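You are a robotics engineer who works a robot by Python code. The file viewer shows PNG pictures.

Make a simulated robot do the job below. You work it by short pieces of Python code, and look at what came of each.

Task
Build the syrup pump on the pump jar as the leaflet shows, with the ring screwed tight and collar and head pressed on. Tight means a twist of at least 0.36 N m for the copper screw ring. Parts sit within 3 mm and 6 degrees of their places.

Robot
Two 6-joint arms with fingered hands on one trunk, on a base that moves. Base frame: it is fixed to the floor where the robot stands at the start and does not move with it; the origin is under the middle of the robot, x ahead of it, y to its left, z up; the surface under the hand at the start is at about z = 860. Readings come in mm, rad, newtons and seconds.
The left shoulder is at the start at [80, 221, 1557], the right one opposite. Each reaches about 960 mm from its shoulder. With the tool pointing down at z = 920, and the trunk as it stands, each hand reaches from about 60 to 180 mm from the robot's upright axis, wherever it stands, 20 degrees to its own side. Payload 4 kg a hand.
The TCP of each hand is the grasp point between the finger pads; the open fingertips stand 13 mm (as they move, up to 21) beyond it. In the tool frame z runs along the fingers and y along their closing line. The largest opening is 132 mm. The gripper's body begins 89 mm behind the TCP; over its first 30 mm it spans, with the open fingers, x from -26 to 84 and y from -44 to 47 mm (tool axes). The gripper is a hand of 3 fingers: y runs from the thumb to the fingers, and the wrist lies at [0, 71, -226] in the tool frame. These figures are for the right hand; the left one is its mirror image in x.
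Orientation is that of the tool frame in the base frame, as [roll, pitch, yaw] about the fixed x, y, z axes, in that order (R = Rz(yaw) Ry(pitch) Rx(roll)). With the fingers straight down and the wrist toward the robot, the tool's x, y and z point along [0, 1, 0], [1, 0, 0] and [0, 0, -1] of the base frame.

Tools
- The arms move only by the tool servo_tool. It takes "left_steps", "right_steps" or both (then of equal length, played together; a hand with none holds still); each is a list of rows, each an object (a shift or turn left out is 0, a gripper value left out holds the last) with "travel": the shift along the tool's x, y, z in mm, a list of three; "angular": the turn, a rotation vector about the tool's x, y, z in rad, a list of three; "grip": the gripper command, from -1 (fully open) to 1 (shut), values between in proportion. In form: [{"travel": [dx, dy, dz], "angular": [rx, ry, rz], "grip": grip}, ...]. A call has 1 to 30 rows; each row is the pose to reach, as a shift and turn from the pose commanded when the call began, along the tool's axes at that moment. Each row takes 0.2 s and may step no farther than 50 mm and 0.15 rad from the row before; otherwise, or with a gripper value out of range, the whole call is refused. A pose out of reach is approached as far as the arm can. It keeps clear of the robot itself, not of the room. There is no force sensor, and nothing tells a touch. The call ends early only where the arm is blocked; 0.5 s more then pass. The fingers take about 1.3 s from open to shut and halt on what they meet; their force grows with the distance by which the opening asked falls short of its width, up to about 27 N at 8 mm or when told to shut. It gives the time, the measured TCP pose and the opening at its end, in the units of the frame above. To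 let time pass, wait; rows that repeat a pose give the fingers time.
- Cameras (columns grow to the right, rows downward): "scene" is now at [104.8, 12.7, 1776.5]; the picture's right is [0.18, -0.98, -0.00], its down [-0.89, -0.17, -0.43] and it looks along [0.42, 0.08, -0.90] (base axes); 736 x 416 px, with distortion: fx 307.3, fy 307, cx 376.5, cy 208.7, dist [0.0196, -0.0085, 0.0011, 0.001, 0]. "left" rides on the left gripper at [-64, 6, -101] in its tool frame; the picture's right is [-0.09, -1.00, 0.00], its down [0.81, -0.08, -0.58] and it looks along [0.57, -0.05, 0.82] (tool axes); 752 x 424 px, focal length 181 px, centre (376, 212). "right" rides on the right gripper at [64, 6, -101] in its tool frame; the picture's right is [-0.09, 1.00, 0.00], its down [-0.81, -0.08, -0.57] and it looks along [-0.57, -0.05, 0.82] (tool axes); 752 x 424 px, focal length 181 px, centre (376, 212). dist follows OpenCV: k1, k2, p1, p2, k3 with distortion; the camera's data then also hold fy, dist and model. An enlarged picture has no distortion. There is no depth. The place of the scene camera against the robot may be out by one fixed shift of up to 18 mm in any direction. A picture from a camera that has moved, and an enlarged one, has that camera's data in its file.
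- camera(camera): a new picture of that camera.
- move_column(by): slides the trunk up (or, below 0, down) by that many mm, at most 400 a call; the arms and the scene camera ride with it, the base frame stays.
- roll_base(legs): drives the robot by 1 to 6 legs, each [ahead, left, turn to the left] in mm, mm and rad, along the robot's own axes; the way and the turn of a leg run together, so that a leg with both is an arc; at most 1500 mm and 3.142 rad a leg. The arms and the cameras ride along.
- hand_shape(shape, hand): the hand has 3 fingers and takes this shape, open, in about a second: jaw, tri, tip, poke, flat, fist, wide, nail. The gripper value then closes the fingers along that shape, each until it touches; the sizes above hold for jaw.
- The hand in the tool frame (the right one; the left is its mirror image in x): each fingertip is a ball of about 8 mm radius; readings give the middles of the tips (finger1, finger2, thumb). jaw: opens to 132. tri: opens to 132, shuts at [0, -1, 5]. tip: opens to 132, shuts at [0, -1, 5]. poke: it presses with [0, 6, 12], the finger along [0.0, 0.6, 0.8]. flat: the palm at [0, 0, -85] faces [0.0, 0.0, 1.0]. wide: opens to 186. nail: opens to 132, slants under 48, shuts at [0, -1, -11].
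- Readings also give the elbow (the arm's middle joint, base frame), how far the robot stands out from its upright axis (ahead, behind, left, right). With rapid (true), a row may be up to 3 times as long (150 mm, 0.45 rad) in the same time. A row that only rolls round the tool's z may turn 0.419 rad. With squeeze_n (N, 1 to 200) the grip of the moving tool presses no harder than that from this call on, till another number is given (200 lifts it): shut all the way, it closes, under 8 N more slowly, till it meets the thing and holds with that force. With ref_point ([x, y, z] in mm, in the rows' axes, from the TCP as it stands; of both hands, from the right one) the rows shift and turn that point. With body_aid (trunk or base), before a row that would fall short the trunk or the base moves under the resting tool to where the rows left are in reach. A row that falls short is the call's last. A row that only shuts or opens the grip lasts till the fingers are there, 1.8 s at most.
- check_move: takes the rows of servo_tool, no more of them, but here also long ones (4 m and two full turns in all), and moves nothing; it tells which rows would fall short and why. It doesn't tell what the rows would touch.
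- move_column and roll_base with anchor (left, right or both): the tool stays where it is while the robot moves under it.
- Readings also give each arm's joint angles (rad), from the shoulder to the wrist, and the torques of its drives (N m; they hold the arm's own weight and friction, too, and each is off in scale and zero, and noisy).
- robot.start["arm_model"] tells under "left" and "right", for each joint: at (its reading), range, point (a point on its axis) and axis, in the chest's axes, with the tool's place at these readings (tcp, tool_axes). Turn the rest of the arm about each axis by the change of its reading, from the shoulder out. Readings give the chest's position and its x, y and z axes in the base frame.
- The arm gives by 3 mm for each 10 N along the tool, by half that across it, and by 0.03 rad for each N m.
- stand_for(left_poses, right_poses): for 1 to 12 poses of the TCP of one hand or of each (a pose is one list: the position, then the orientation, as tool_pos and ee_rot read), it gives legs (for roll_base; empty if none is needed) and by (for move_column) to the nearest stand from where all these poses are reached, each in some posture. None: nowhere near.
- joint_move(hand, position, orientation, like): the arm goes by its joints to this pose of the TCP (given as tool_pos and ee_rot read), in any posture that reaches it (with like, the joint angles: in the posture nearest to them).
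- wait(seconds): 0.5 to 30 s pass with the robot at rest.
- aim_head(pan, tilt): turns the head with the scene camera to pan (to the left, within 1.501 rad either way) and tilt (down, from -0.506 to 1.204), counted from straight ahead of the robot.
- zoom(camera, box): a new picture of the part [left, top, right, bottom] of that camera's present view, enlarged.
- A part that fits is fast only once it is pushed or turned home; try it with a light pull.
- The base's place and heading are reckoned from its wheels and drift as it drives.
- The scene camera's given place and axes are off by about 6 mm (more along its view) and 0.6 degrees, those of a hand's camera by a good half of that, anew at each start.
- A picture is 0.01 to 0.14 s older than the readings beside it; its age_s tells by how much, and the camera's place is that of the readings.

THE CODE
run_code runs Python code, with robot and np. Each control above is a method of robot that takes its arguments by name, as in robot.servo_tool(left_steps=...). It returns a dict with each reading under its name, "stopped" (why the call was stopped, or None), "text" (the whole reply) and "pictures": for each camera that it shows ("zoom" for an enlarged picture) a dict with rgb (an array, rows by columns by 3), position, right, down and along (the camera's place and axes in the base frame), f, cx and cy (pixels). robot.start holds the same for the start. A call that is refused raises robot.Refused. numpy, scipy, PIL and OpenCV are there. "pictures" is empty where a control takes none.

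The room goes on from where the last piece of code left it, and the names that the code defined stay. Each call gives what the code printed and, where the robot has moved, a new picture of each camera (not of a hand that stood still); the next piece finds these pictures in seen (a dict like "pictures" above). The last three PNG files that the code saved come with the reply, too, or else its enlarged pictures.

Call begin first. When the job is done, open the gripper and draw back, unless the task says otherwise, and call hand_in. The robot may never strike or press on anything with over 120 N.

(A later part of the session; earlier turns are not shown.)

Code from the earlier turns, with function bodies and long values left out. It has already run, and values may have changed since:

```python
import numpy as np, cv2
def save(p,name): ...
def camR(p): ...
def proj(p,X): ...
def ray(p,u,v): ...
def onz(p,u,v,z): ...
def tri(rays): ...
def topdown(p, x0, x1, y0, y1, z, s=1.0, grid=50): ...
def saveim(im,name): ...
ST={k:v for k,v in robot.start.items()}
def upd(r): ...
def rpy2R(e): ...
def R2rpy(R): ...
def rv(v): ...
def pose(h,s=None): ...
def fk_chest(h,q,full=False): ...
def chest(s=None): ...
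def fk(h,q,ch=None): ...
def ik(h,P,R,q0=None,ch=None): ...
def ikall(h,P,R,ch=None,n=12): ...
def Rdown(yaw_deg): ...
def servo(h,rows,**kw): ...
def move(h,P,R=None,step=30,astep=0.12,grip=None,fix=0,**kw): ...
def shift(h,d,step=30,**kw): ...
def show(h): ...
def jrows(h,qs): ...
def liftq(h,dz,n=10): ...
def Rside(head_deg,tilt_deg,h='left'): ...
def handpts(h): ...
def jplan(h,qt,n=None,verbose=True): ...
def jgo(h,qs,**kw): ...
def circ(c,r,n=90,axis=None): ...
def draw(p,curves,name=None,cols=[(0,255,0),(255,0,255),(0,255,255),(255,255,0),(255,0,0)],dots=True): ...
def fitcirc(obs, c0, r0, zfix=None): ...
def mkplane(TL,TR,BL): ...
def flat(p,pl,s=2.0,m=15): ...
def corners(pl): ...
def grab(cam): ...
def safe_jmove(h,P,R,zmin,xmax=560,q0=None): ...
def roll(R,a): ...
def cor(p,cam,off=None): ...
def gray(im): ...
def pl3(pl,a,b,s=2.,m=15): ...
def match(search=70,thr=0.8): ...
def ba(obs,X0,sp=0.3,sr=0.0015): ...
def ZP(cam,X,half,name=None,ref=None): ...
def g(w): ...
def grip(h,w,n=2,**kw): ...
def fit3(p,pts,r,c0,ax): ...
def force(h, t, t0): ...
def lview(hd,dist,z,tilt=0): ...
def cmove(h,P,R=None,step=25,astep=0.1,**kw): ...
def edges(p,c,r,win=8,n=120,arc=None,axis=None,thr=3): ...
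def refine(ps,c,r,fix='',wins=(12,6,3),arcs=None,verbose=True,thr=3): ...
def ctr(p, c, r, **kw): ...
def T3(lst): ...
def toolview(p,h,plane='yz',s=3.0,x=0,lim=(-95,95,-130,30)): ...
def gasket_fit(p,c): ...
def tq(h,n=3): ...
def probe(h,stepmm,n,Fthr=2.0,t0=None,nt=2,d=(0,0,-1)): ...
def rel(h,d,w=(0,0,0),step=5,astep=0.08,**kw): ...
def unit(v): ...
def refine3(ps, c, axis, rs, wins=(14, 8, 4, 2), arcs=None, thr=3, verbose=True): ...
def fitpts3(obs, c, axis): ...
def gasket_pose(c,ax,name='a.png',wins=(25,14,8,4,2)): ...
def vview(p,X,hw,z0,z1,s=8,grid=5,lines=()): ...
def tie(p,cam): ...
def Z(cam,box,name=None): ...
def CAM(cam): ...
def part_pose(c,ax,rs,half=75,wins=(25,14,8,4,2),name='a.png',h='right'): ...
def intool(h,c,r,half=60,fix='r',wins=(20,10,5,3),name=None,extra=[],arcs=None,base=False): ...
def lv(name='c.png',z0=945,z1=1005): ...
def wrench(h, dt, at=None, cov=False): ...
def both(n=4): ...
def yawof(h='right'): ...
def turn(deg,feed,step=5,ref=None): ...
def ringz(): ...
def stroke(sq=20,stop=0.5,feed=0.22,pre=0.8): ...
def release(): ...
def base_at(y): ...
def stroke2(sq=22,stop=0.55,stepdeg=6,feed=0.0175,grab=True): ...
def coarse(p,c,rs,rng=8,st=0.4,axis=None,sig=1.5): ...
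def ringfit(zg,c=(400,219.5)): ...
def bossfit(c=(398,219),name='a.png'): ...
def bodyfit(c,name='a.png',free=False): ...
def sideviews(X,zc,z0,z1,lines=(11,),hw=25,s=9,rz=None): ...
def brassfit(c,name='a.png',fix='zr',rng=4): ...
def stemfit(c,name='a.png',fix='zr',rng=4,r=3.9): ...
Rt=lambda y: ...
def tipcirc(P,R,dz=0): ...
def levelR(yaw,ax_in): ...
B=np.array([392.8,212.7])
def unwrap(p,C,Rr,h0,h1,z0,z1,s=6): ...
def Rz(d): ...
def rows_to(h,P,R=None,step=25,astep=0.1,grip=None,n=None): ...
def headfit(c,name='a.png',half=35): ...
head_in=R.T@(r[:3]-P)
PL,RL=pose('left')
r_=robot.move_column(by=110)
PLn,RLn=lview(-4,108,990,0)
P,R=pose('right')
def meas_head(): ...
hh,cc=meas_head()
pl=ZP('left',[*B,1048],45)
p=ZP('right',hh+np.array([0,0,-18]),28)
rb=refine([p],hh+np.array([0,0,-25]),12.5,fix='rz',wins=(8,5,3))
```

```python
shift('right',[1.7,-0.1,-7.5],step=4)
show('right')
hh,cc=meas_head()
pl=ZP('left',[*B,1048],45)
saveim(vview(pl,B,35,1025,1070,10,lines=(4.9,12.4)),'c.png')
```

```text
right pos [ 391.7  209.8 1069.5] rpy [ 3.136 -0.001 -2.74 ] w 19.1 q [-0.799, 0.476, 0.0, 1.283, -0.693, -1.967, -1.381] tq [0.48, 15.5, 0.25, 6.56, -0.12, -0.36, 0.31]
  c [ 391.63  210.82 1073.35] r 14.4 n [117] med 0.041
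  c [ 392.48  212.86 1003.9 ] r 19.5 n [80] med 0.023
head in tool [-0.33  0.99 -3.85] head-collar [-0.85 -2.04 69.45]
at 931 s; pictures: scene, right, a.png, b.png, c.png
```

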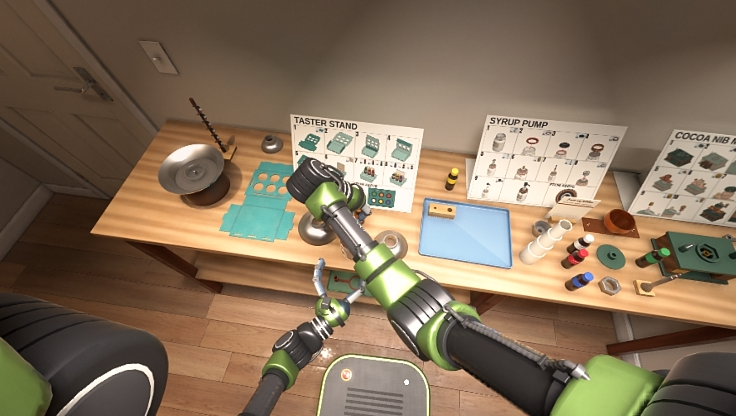

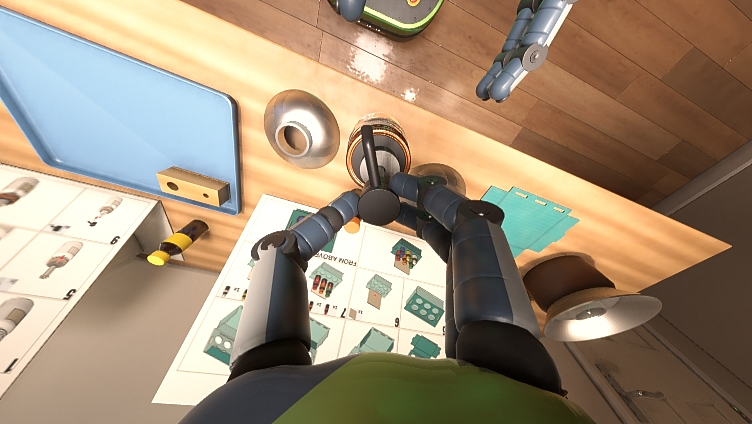

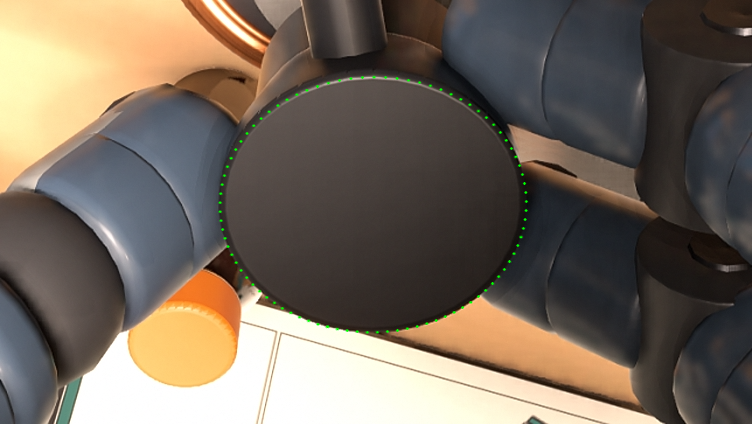

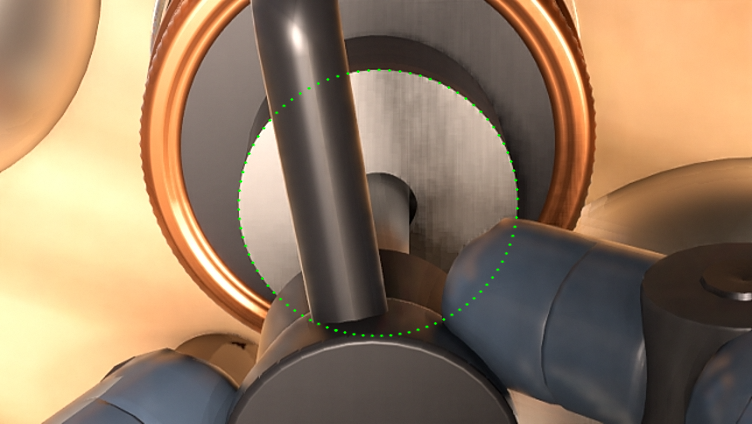

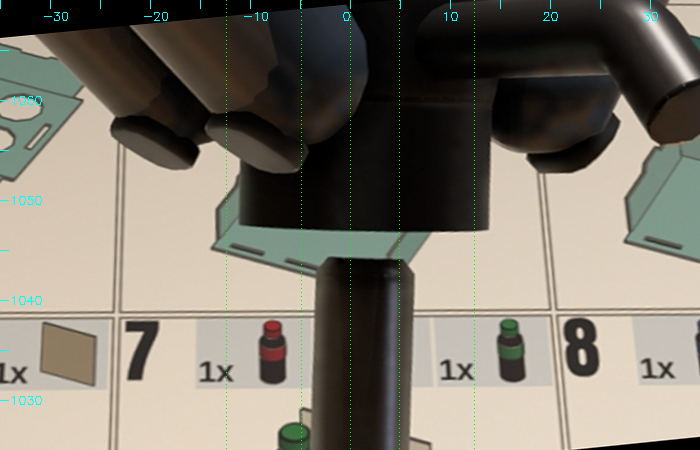

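```python
shift('right',[1.3,0,0],step=4)
hh,cc=meas_head()
t0=tq('right',4)
r=probe('right',1.2,7,1.8,t0=t0)
show('right')
hh,cc=meas_head()
pl=ZP('left',[*B,1040],45)
saveim(vview(pl,B,35,1015,1065,10,lines=(4.9,12.4)),'c.png')
```

```text
c [ 394.15  210.78 1072.65] r 14.4 n [115] med 0.043
  c [ 392.81  212.48 1003.57] r 19.5 n [77] med 0.004
head in tool [-1.08  1.16 -3.64] head-collar [ 1.35 -1.7  69.08]
  1.2 [393.1, 208.5, 1067.4] [-0.1 -0.1  0.4]
  2.4 [394.0, 209.7, 1067.3] [-0.  -0.   0.3]
  3.6 [394.6, 209.5, 1065.4] [ 0.2 -0.1 -0.2]
  4.8 [393.3, 209.8, 1064.2] [-0.3  0.  -0. ]
  6.0 [394.8, 209.3, 1063.7] [ 0.1 -0.1  0.4]
  7.2 [395.0, 209.9, 1061.0] [-0.1  0.4  0.5]
  8.4 [395.9, 208.7, 1060.3] [-0.3  0.5  0.5]
right pos [ 395.9  208.7 1060.3] rpy [ 3.136 -0.001 -2.74 ] w 18.7 q [-0.794, 0.48, 0.0, 1.251, -0.686, -1.943, -1.367] tq [1.05, 16.66, 0.24, 5.85, -0.23, -0.41, 0.29]
  c [ 395.99  210.46 1063.07] r 14.4 n [113] med 0.058
  c [ 393.44  212.49 1003.31] r 19.5 n [83] med 0.035
head in tool [-0.77  1.6  -2.76] head-collar [ 2.55 -2.03 59.76]
at 941 s; pictures: scene, right, a.png, b.png, c.png
```

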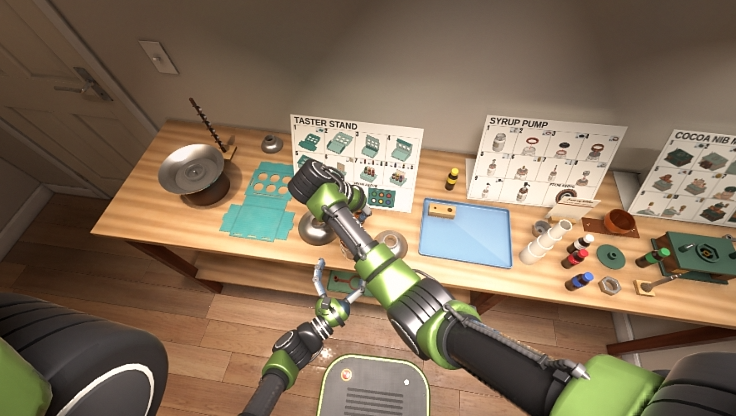

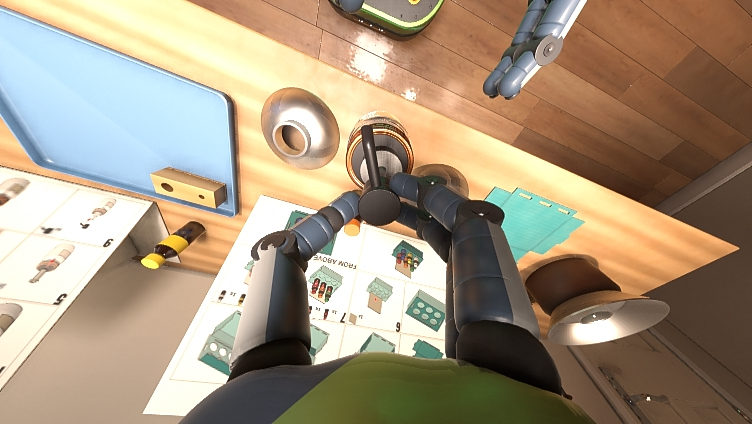

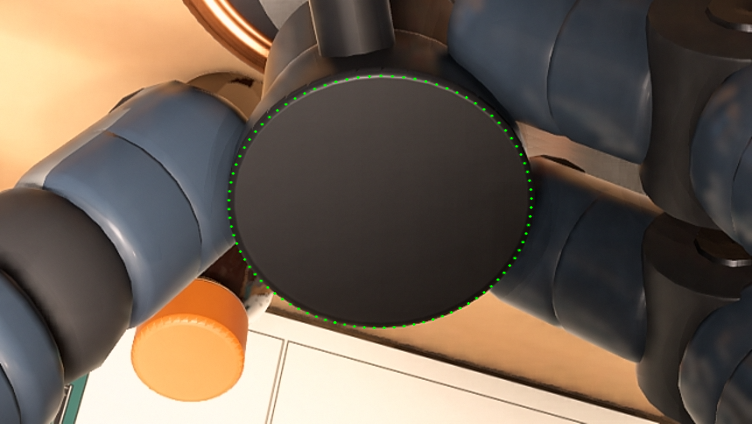

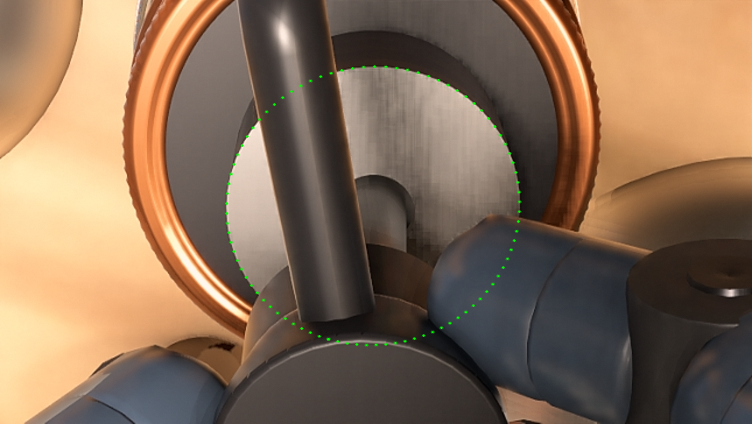

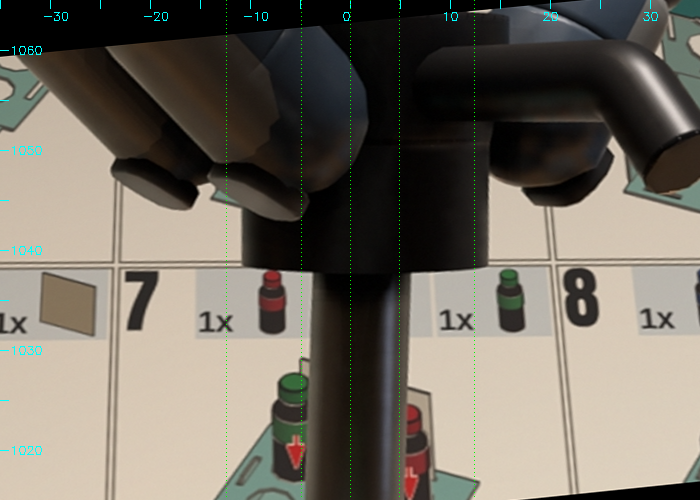

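```python
shift('right',[-1.8,1.0,0],step=4)
r=probe('right',1.2,8,3.0,t0=t0)
show('right')
hh,cc=meas_head()
pl=ZP('left',[*B,1030],50)
saveim(vview(pl,B,35,995,1065,9,lines=(4.9,12.4)),'c.png')
```

```text
1.2 [392.3, 209.2, 1058.7] [0.1 0.1 0.8]
  2.4 [393.3, 209.2, 1057.3] [-0.1  0.5  0.5]
  3.6 [392.7, 209.4, 1058.2] [-0.   0.2  0.3]
  4.8 [393.5, 208.5, 1054.1] [-0.1  0.1 -0.2]
  6.0 [393.0, 211.2, 1054.6] [ 0.2 -0.2 -0.1]
  7.2 [393.4, 211.2, 1054.3] [ 0.1 -0.   1.1]
  8.4 [393.3, 211.3, 1054.3] [0.2 0.3 2.9]
  9.6 [393.2, 211.2, 1054.3] [0.4 0.5 2.5]
right pos [ 393.2  211.2 1054.3] rpy [ 3.136  0.001 -2.74 ] w 19.2 q [-0.798, 0.478, 0.0, 1.234, -0.681, -1.929, -1.349] tq [0.39, 14.89, 0.4, 5.25, 0.0, -0.46, 0.24]
  c [ 393.17  213.24 1057.01] r 14.4 n [118] med 0.044
  c [ 392.38  213.57 1004.29] r 19.5 n [68] med 0.004
head in tool [-0.77  1.9  -2.69] head-collar [ 0.79 -0.33 52.72]
at 949 s; pictures: scene, right, a.png, b.png, c.png
```

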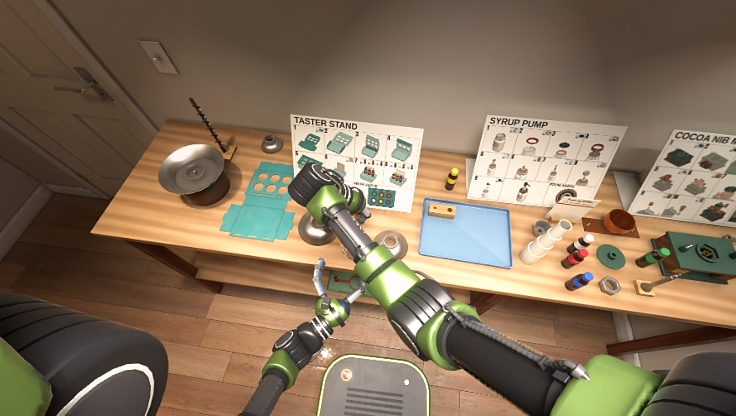

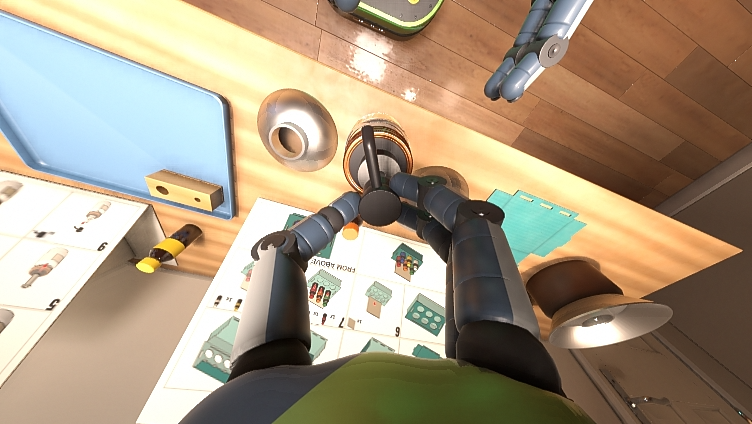

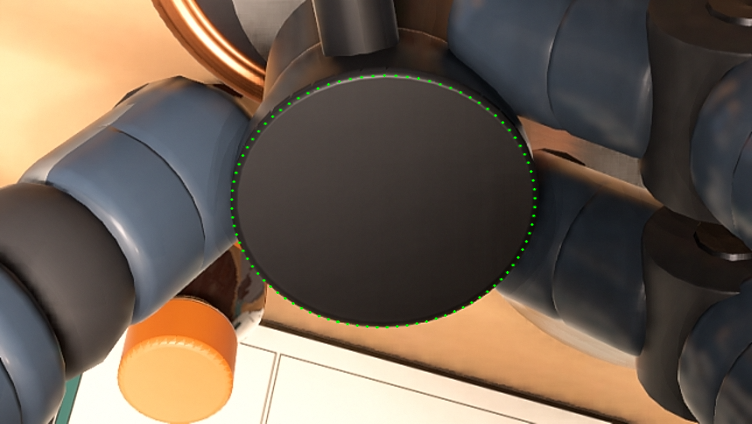

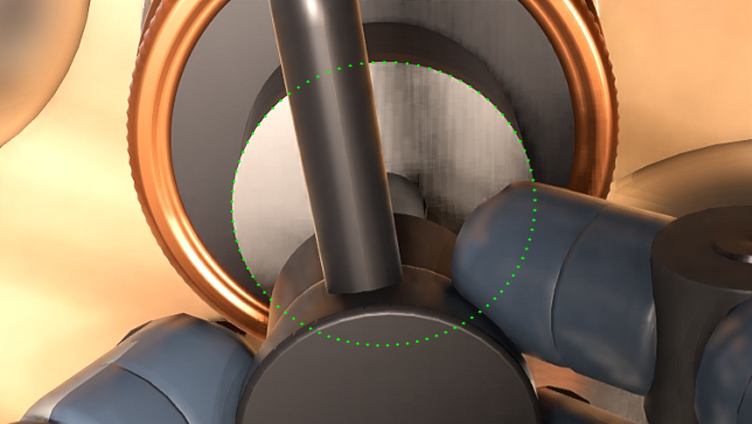

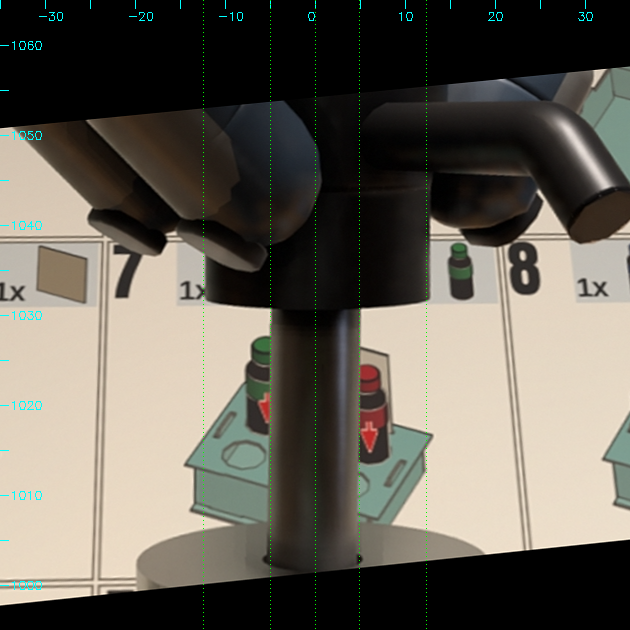

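```python
shift('right',[0,0,2],step=2)
grip('right',26,3); grip('right',36,3)
shift('right',[0,0,24],step=8)
show('right')
p=ZP('right',[393,213,1056.5],35)
c0=coarse(p,np.array([393,213,1056.5]),[(14.4,0)],4,0.25)
r=refine([p],c0,14.4,fix='r',wins=(5,3,2)); draw(p,[circ(r[:3],14.4)],'a.png')
P,R=pose('right'); t=R.T@(r[:3]-P); print('in tool',t)
pl=ZP('left',[*B,1035],60)
H0=vview(pl,B,40,995,1070,8,lines=(4.9,12.4)); saveim(H0,'c.png')
```

```text
right width 24.9 tips [[11.8, 20.6, 5.9], [-11.5, 20.7, 6.1], [-0.2, -21.8, 3.9]]
right width 35.7 tips [[11.9, 26.2, 5.2], [-11.8, 26.3, 4.4], [-0.2, -27.3, 3.4]]
right pos [ 393.4  210.2 1076.2] rpy [ 3.136 -0.001 -2.74 ] w 35.7 q [-0.799, 0.478, 0.0, 1.3, -0.698, -1.983, -1.395] tq [0.47, 16.84, 0.5, 6.39, -0.23, -0.49, 0.22]
  c [ 393.62  211.27 1058.03] r 14.4 n [119] med 0.072
in tool [-0.639  0.796 18.172]
at 954 s; pictures: scene, right, a.png, c.png
```

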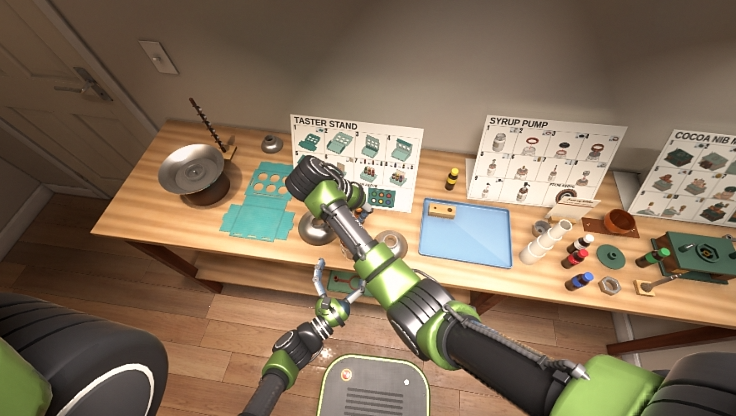

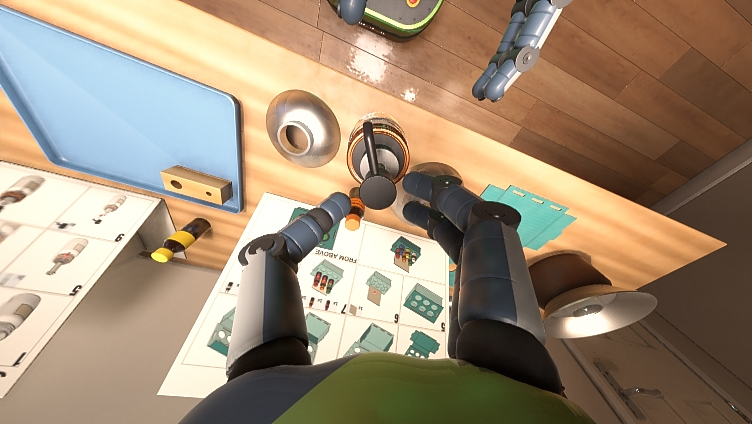

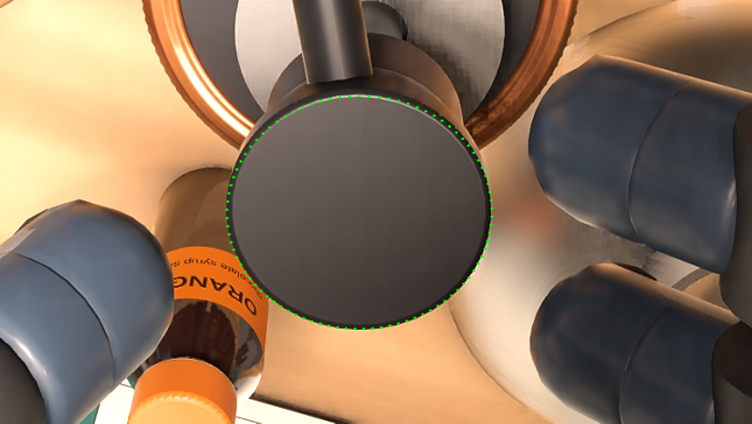

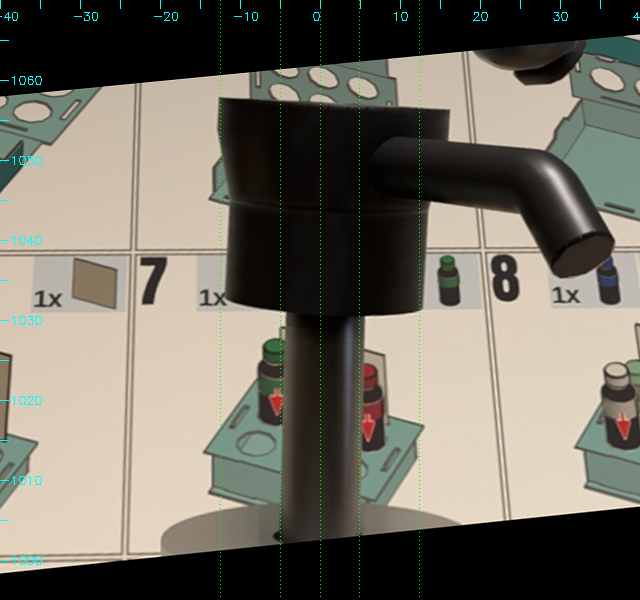

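```python
rel('right',[-0.6,-1.5,-2.5],[0,0,0],step=3)
servo('right',[{'grip':1}]*8,squeeze_n=15)
show('right'); print(ST.get('right_fingertips'))
t0=tq('right',4)
r=probe('right',1.2,12,6.0,t0=t0)
show('right')
p=ZP('right',[393,213,1056.5],35,'a.png')
pl=ZP('left',[*B,1035],65)
saveim(np.hstack([H0,vview(pl,B,40,995,1070,8,lines=(4.9,12.4))]),'c.png')
```

```text
right pos [ 394.4  210.1 1079.3] rpy [ 3.136 -0.001 -2.74 ] w 0.0 q [-0.796, 0.482, 0.0, 1.304, -0.702, -1.986, -1.401] tq [0.81, 16.31, 0.43, 6.45, -0.14, -0.42, 0.27]
[[12.1, 3.6, 4.6], [-12.0, 2.9, 4.0], [-0.1, -2.0, 1.6]]
  1.2 [394.5, 209.8, 1077.7] [-0.  -0.2  0.2]
  2.4 [394.6, 208.4, 1076.8] [-0.1 -0.1  0.1]
  3.6 [394.6, 209.2, 1076.2] [-0.1  0.   0.4]
  4.8 [395.0, 209.6, 1075.9] [ 0.1 -0.1 -0. ]
  6.0 [395.3, 208.0, 1072.3] [-0.2 -0.1  0.7]
  7.2 [392.6, 209.3, 1073.0] [ 0.9 -0.1  1.3]
  8.4 [393.0, 209.3, 1072.4] [1.1 0.4 4.2]
  9.6 [393.1, 209.6, 1072.1] [1.5 0.1 6. ]
  10.8 [393.9, 210.9, 1072.0] [1.2 0.1 8.6]
right pos [ 393.9  210.9 1072. ] rpy [ 3.137  0.009 -2.742] w 0.0 q [-0.798, 0.478, 0.0, 1.286, -0.696, -1.965, -1.382] tq [0.03, 11.07, 0.73, 2.99, 0.53, -0.52, 0.19]
at 968 s; pictures: scene, right, a.png, c.png
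```

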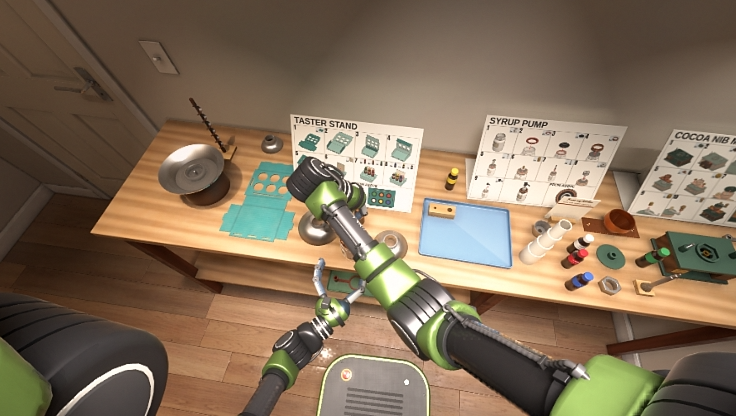

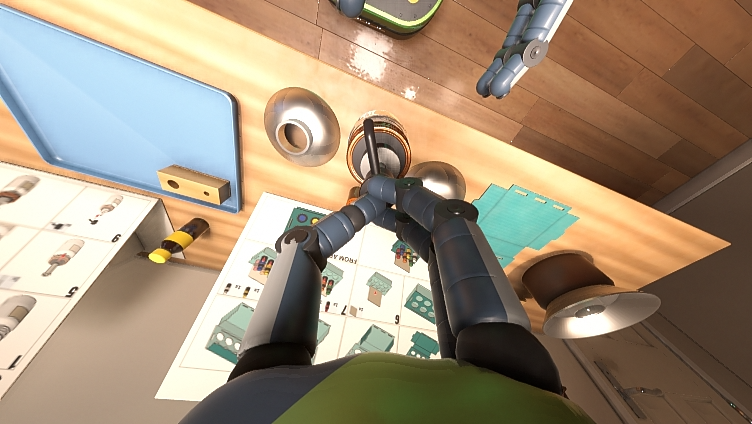

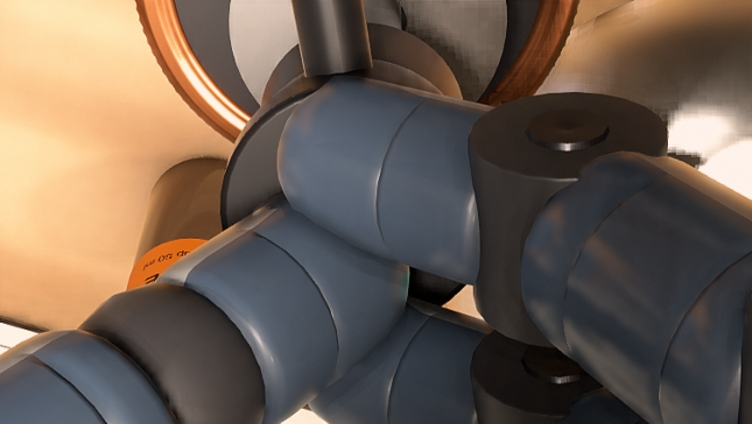

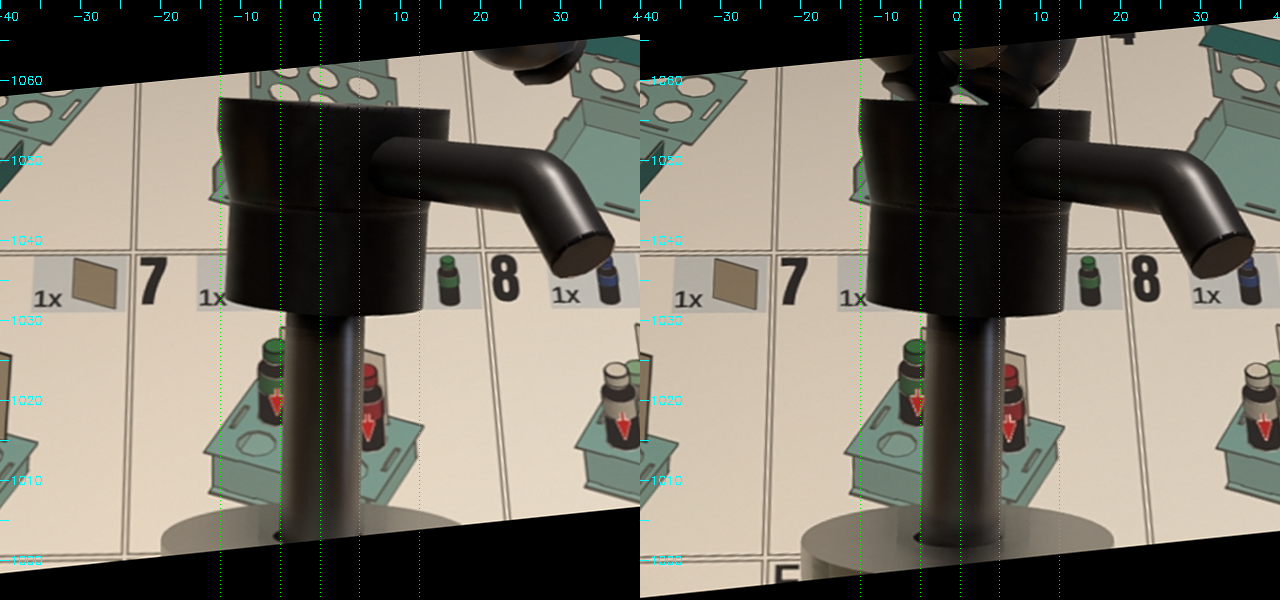

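```python
r=probe('right',1.0,12,24.0,t0=t0)
show('right')
p=ZP('right',[393,213,1056.5],35,'a.png')
pl=ZP('left',[*B,1035],65)
saveim(np.hstack([H0,vview(pl,B,40,995,1070,8,lines=(4.9,12.4))]),'c.png')
```

```text
1.0 [394.2, 210.5, 1071.9] [ 1.3  0.2 10.4]
  2.0 [394.1, 210.7, 1071.9] [ 1.5 -0.3 10.4]
  3.0 [394.2, 211.0, 1071.8] [ 1.4 -0.7 14. ]
  4.0 [394.2, 211.2, 1071.8] [ 1.1 -1.1 16.4]
  5.0 [394.4, 210.7, 1071.7] [ 0.9 -0.8 18.6]
  6.0 [394.9, 210.2, 1071.5] [ 1.  -1.5 20.7]
  7.0 [394.8, 210.2, 1071.5] [ 1.2 -1.1 20.7]
  8.0 [394.8, 210.6, 1071.5] [ 1.  -1.5 22.7]
  9.0 [395.0, 210.4, 1071.4] [ 0.7 -1.6 24.5]
right pos [ 395.   210.4 1071.4] rpy [ 3.138  0.015 -2.744] w 0.0 q [-0.796, 0.482, 0.0, 1.278, -0.695, -1.957, -1.374] tq [-0.38, 4.15, 0.94, -1.96, 1.86, -0.16, 0.2]
at 976 s; pictures: scene, a.png, c.png
```

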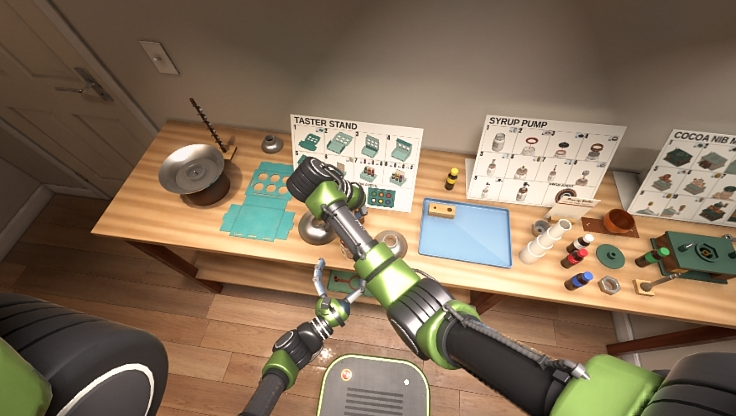

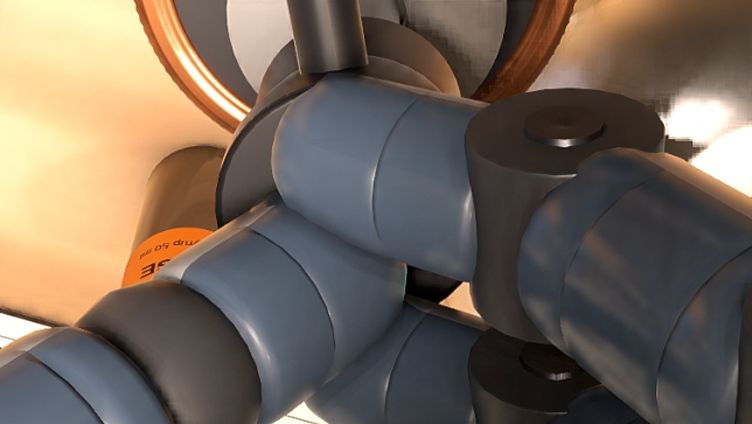

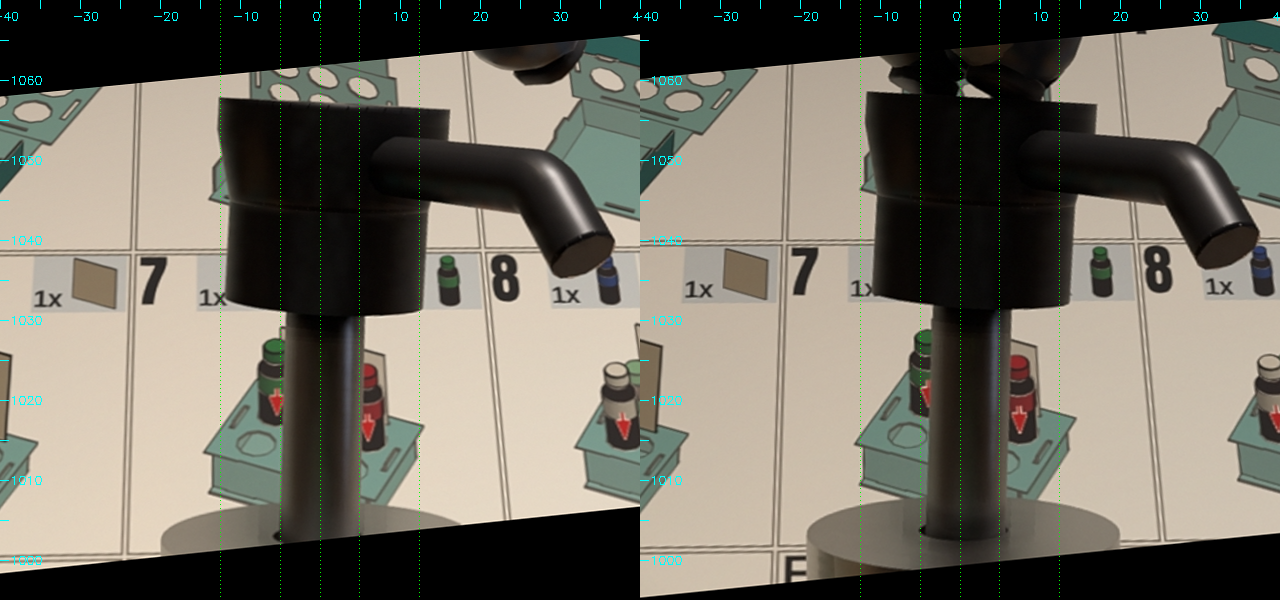

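```python
shift('right',[0,0,18],step=2.5)
show('right')
grip('right',36,4)
p=ZP('right',[393,213,1056.5],35)
c0=coarse(p,np.array([393,213,1056.5]),[(14.4,0)],4,0.25)
r=refine([p],c0,14.4,fix='r',wins=(5,3,2)); draw(p,[circ(r[:3],14.4)],'a.png')
P,R=pose('right'); t=R.T@(r[:3]-P); print('in tool',t)
pl=ZP('left',[*B,1035],65)
H1=vview(pl,B,40,995,1070,8,lines=(4.9,12.4))
saveim(np.hstack([H0,H1]),'c.png')
```

```text
right pos [ 394.9  208.9 1076.6] rpy [ 3.136 -0.001 -2.742] w 0.0 q [-0.794, 0.483, 0.0, 1.295, -0.698, -1.979, -1.398] tq [1.22, 16.71, 0.59, 5.73, -0.14, -0.34, 0.24]
right width 36.4 tips [[12.1, 26.1, 4.5], [-11.3, 25.7, 5.3], [0.5, -26.2, 4.3]]
  c [ 392.98  210.91 1057.62] r 14.4 n [119] med 0.071
in tool [ 1.247  2.609 18.891]
at 980 s; pictures: scene, right, a.png, c.png
```

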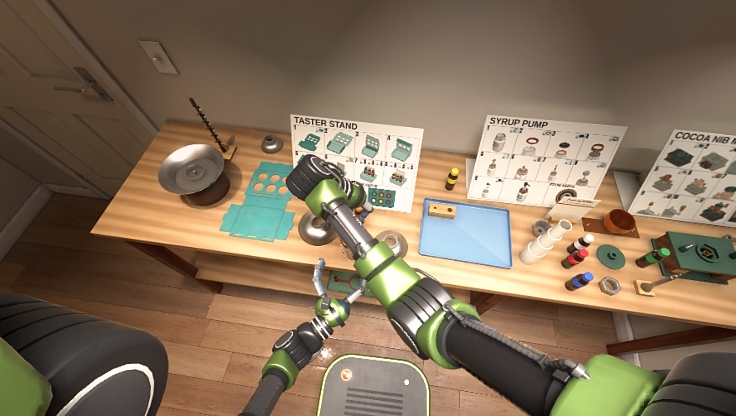

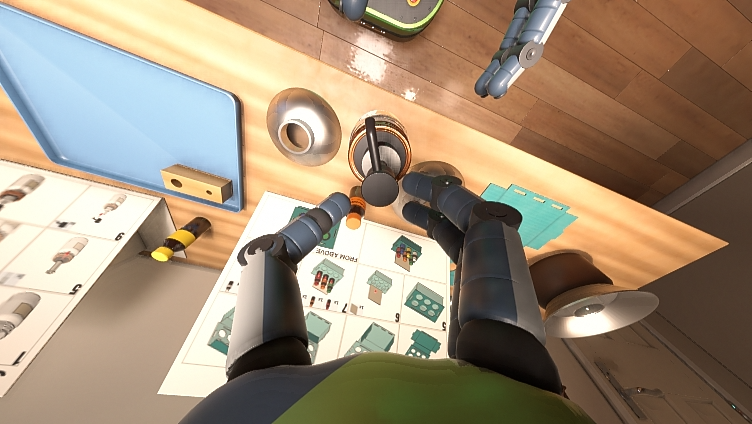

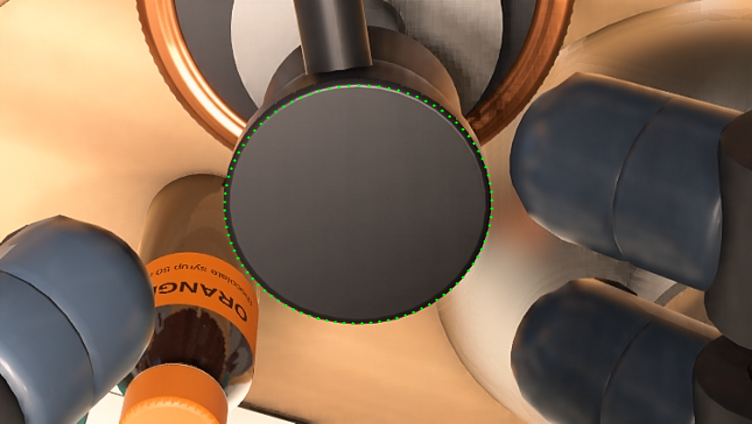

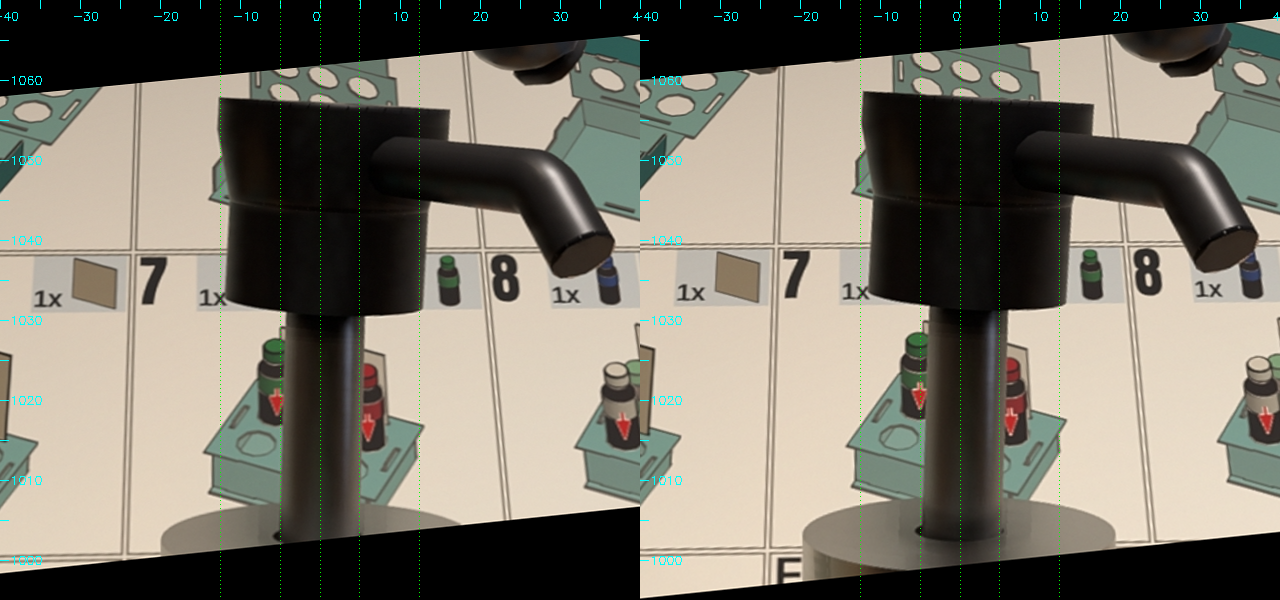

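```python
rel('right',[1.6,1.4,10],[0,0,0],step=5)
rel('right',[0,0,10.5],[0,0,0],step=5)
p=ZP('right',[393,213,1056.5],35)
c0=coarse(p,np.array([393,211,1057.3]),[(14.4,0)],4,0.25)
r=refine([p],c0,14.4,fix='r',wins=(5,3,2))
P,R=pose('right'); t=R.T@(r[:3]-P); print('in tool',t)
rel('right',[t[0]+0.6,t[1]-1.2,0],[0,0,0],step=5)
grip('right',26,2,squeeze_n=5)
servo('right',[{'grip':1}]*6,squeeze_n=5)
show('right')
pl=ZP('left',[*B,1025],70)
A0=vview(pl,B,40,975,1070,7,lines=(4.9,12.4))
t0=tq('right',4)
for i in range(4):
    shift('right',[0,0,1.0],step=1)
    t=tq('right',2); print(i,pose('right')[0],np.round(force('right',t,t0),1))
pl=ZP('left',[*B,1025],70)
saveim(np.hstack([A0,vview(pl,B,40,975,1070,7,lines=(4.9,12.4))]),'c.png')
```

```text
c [ 393.77  210.79 1058.59] r 14.4 n [118] med 0.071
in tool [ 0.064  0.454 -0.989]
right width 26.6 tips [[12.3, 20.6, 6.2], [-11.6, 20.8, 4.5], [0.4, -21.8, 4.2]]
right pos [ 393.   208.9 1055.8] rpy [ 3.136 -0.001 -2.742] w 19.7 q [-0.798, 0.473, 0.0, 1.25, -0.684, -1.937, -1.356] tq [0.61, 15.9, 0.01, 5.91, -0.24, -0.46, 0.28]
0 [ 392.8  209.8 1056.8] [ 0.3  0.5 -1.1]
1 [ 390.8  210.6 1057.3] [ 0.4  0.4 -0.8]
2 [ 391.4  210.  1059.1] [ 0.2  0.2 -0.9]
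3 [ 392.2  208.7 1060.2] [ 0.1  0.3 -0.6]
at 992 s; pictures: scene, right, c.png
```

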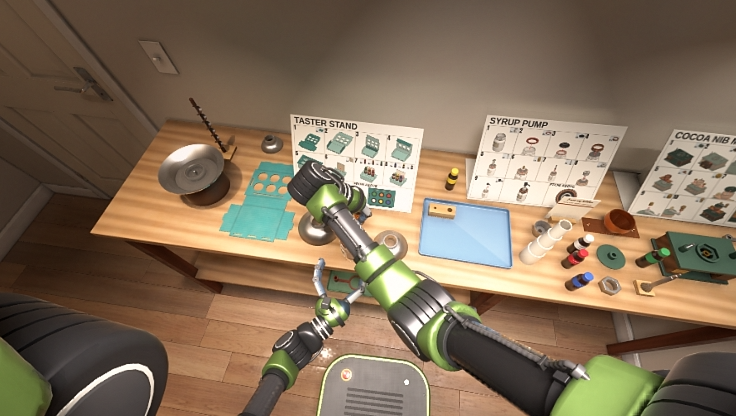

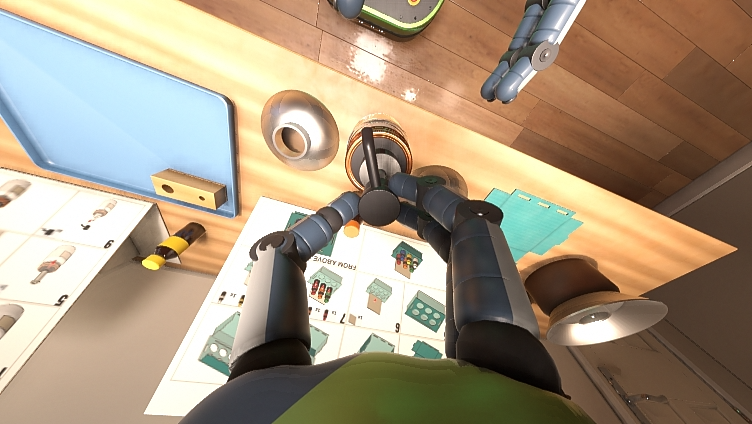

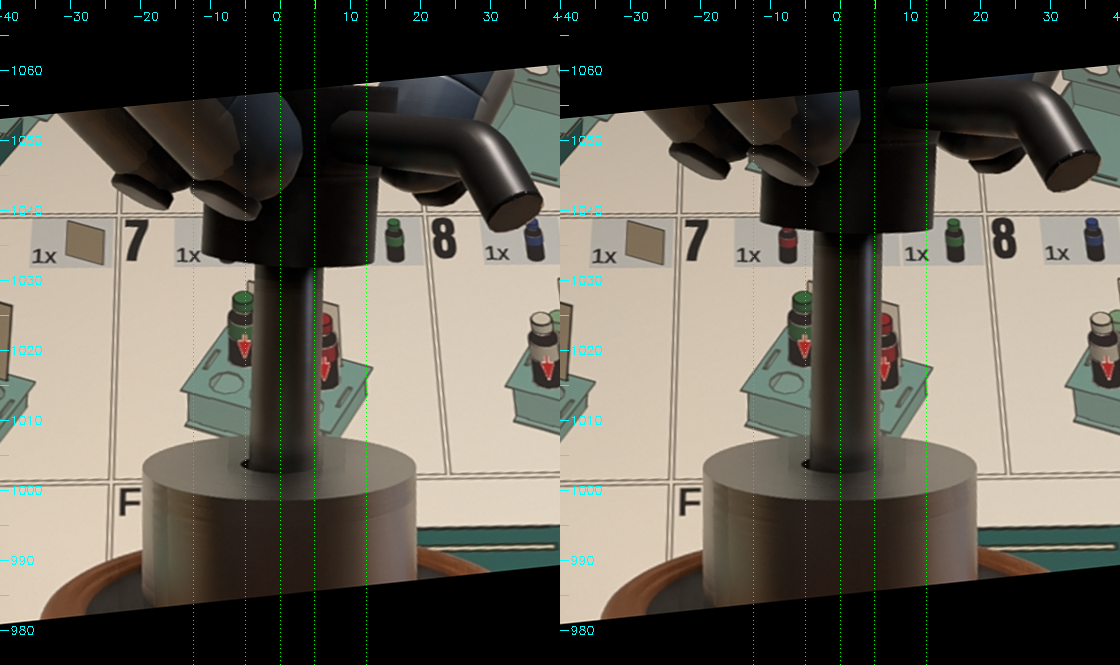

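```python
for i in range(7):
    shift('right',[0,0,1.5],step=1.5)
    t=tq('right',2); F=force('right',t,t0); print(i,pose('right')[0],np.round(F,1))
    if F[2]<-2.2: break
pl=ZP('left',[*B,1025],70)
saveim(np.hstack([A0,vview(pl,B,40,975,1070,7,lines=(4.9,12.4))]),'c.png')
```

```text
0 [ 392.6  208.9 1060.6] [-0.  -0.2 -2.4]
at 993 s; pictures: scene, c.png
```

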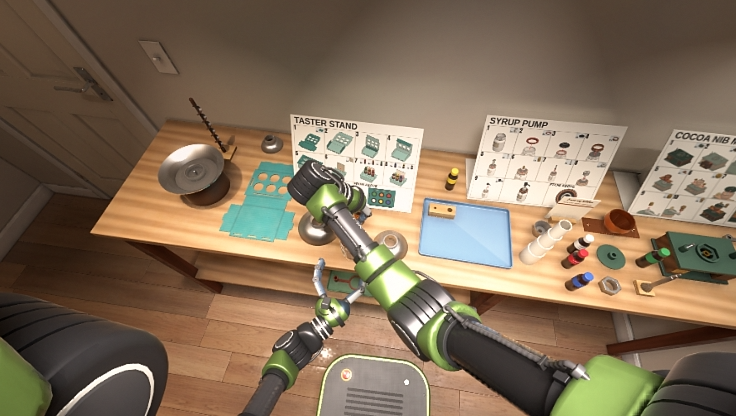

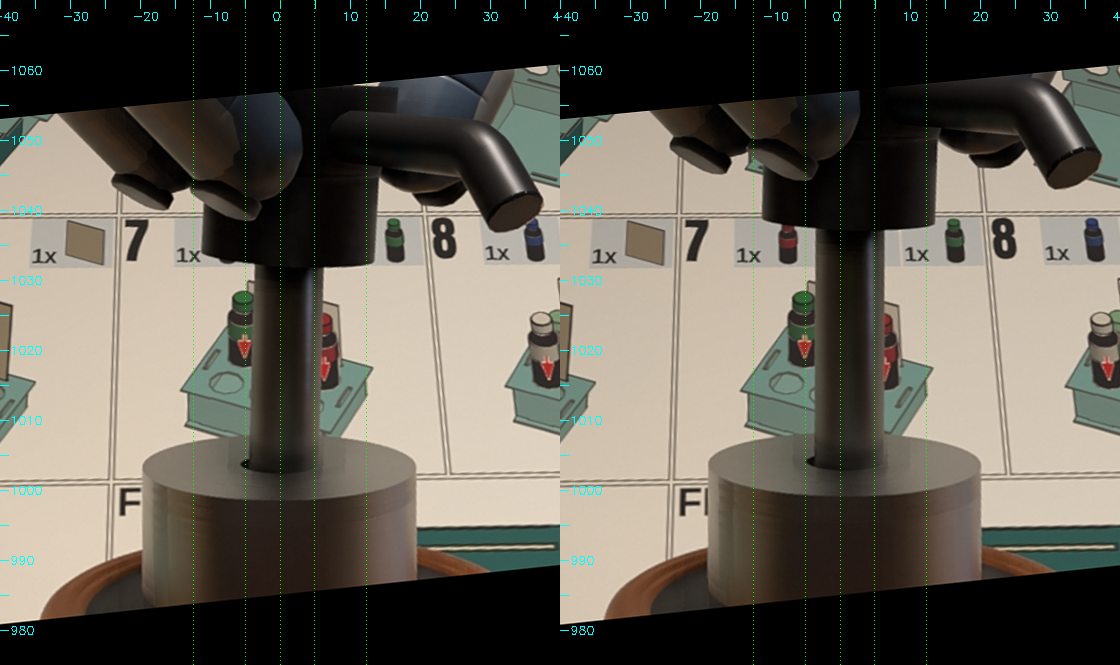

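```python
for i in range(2):
    shift('right',[0,0,1.2],step=1.5)
    t=tq('right',2); F=force('right',t,t0); print(i,pose('right')[0],np.round(F,1))
pl=ZP('left',[*B,1025],70)
A1=vview(pl,B,40,975,1070,7,lines=(4.9,12.4))
print('down')
for i in range(12):
    shift('right',[0,0,-1.0],step=1)
    t=tq('right',2); F=force('right',t,t0); print(i,pose('right')[0],np.round(F,1))
    if F[2]>1.2: break
pl=ZP('left',[*B,1025],70)
saveim(np.hstack([A0,A1,vview(pl,B,40,975,1070,7,lines=(4.9,12.4))]),'c.png')
```

```text
0 [ 390.7  209.7 1061.8] [ 0.1 -0.4 -3.7]
1 [ 392.3  209.  1063.7] [ 0.  -0.2 -4. ]
down
0 [ 391.5  208.8 1063.5] [-0.1 -0.5 -3.6]
1 [ 392.2  208.1 1062.5] [-0.1 -0.6 -3.5]
2 [ 392.7  209.5 1061.7] [-0.5 -0.4 -2.1]
3 [ 392.2  209.6 1059.5] [-0.6 -0.4 -0.7]
4 [ 390.7  209.3 1058.4] [-0.3 -0.1 -0.2]
5 [ 390.6  209.3 1058.4] [-0.3  0.1 -0. ]
6 [ 391.7  209.6 1056.9] [-0.3 -0.3  0.1]
7 [ 391.5  210.2 1056.7] [-0.5 -0.5  0. ]
8 [ 391.6  209.7 1056.2] [-0.6 -0.1  0.5]
9 [ 392.2  209.6 1055.7] [-0.6  0.3  1.3]
at 1006 s; pictures: scene, right, c.png
```

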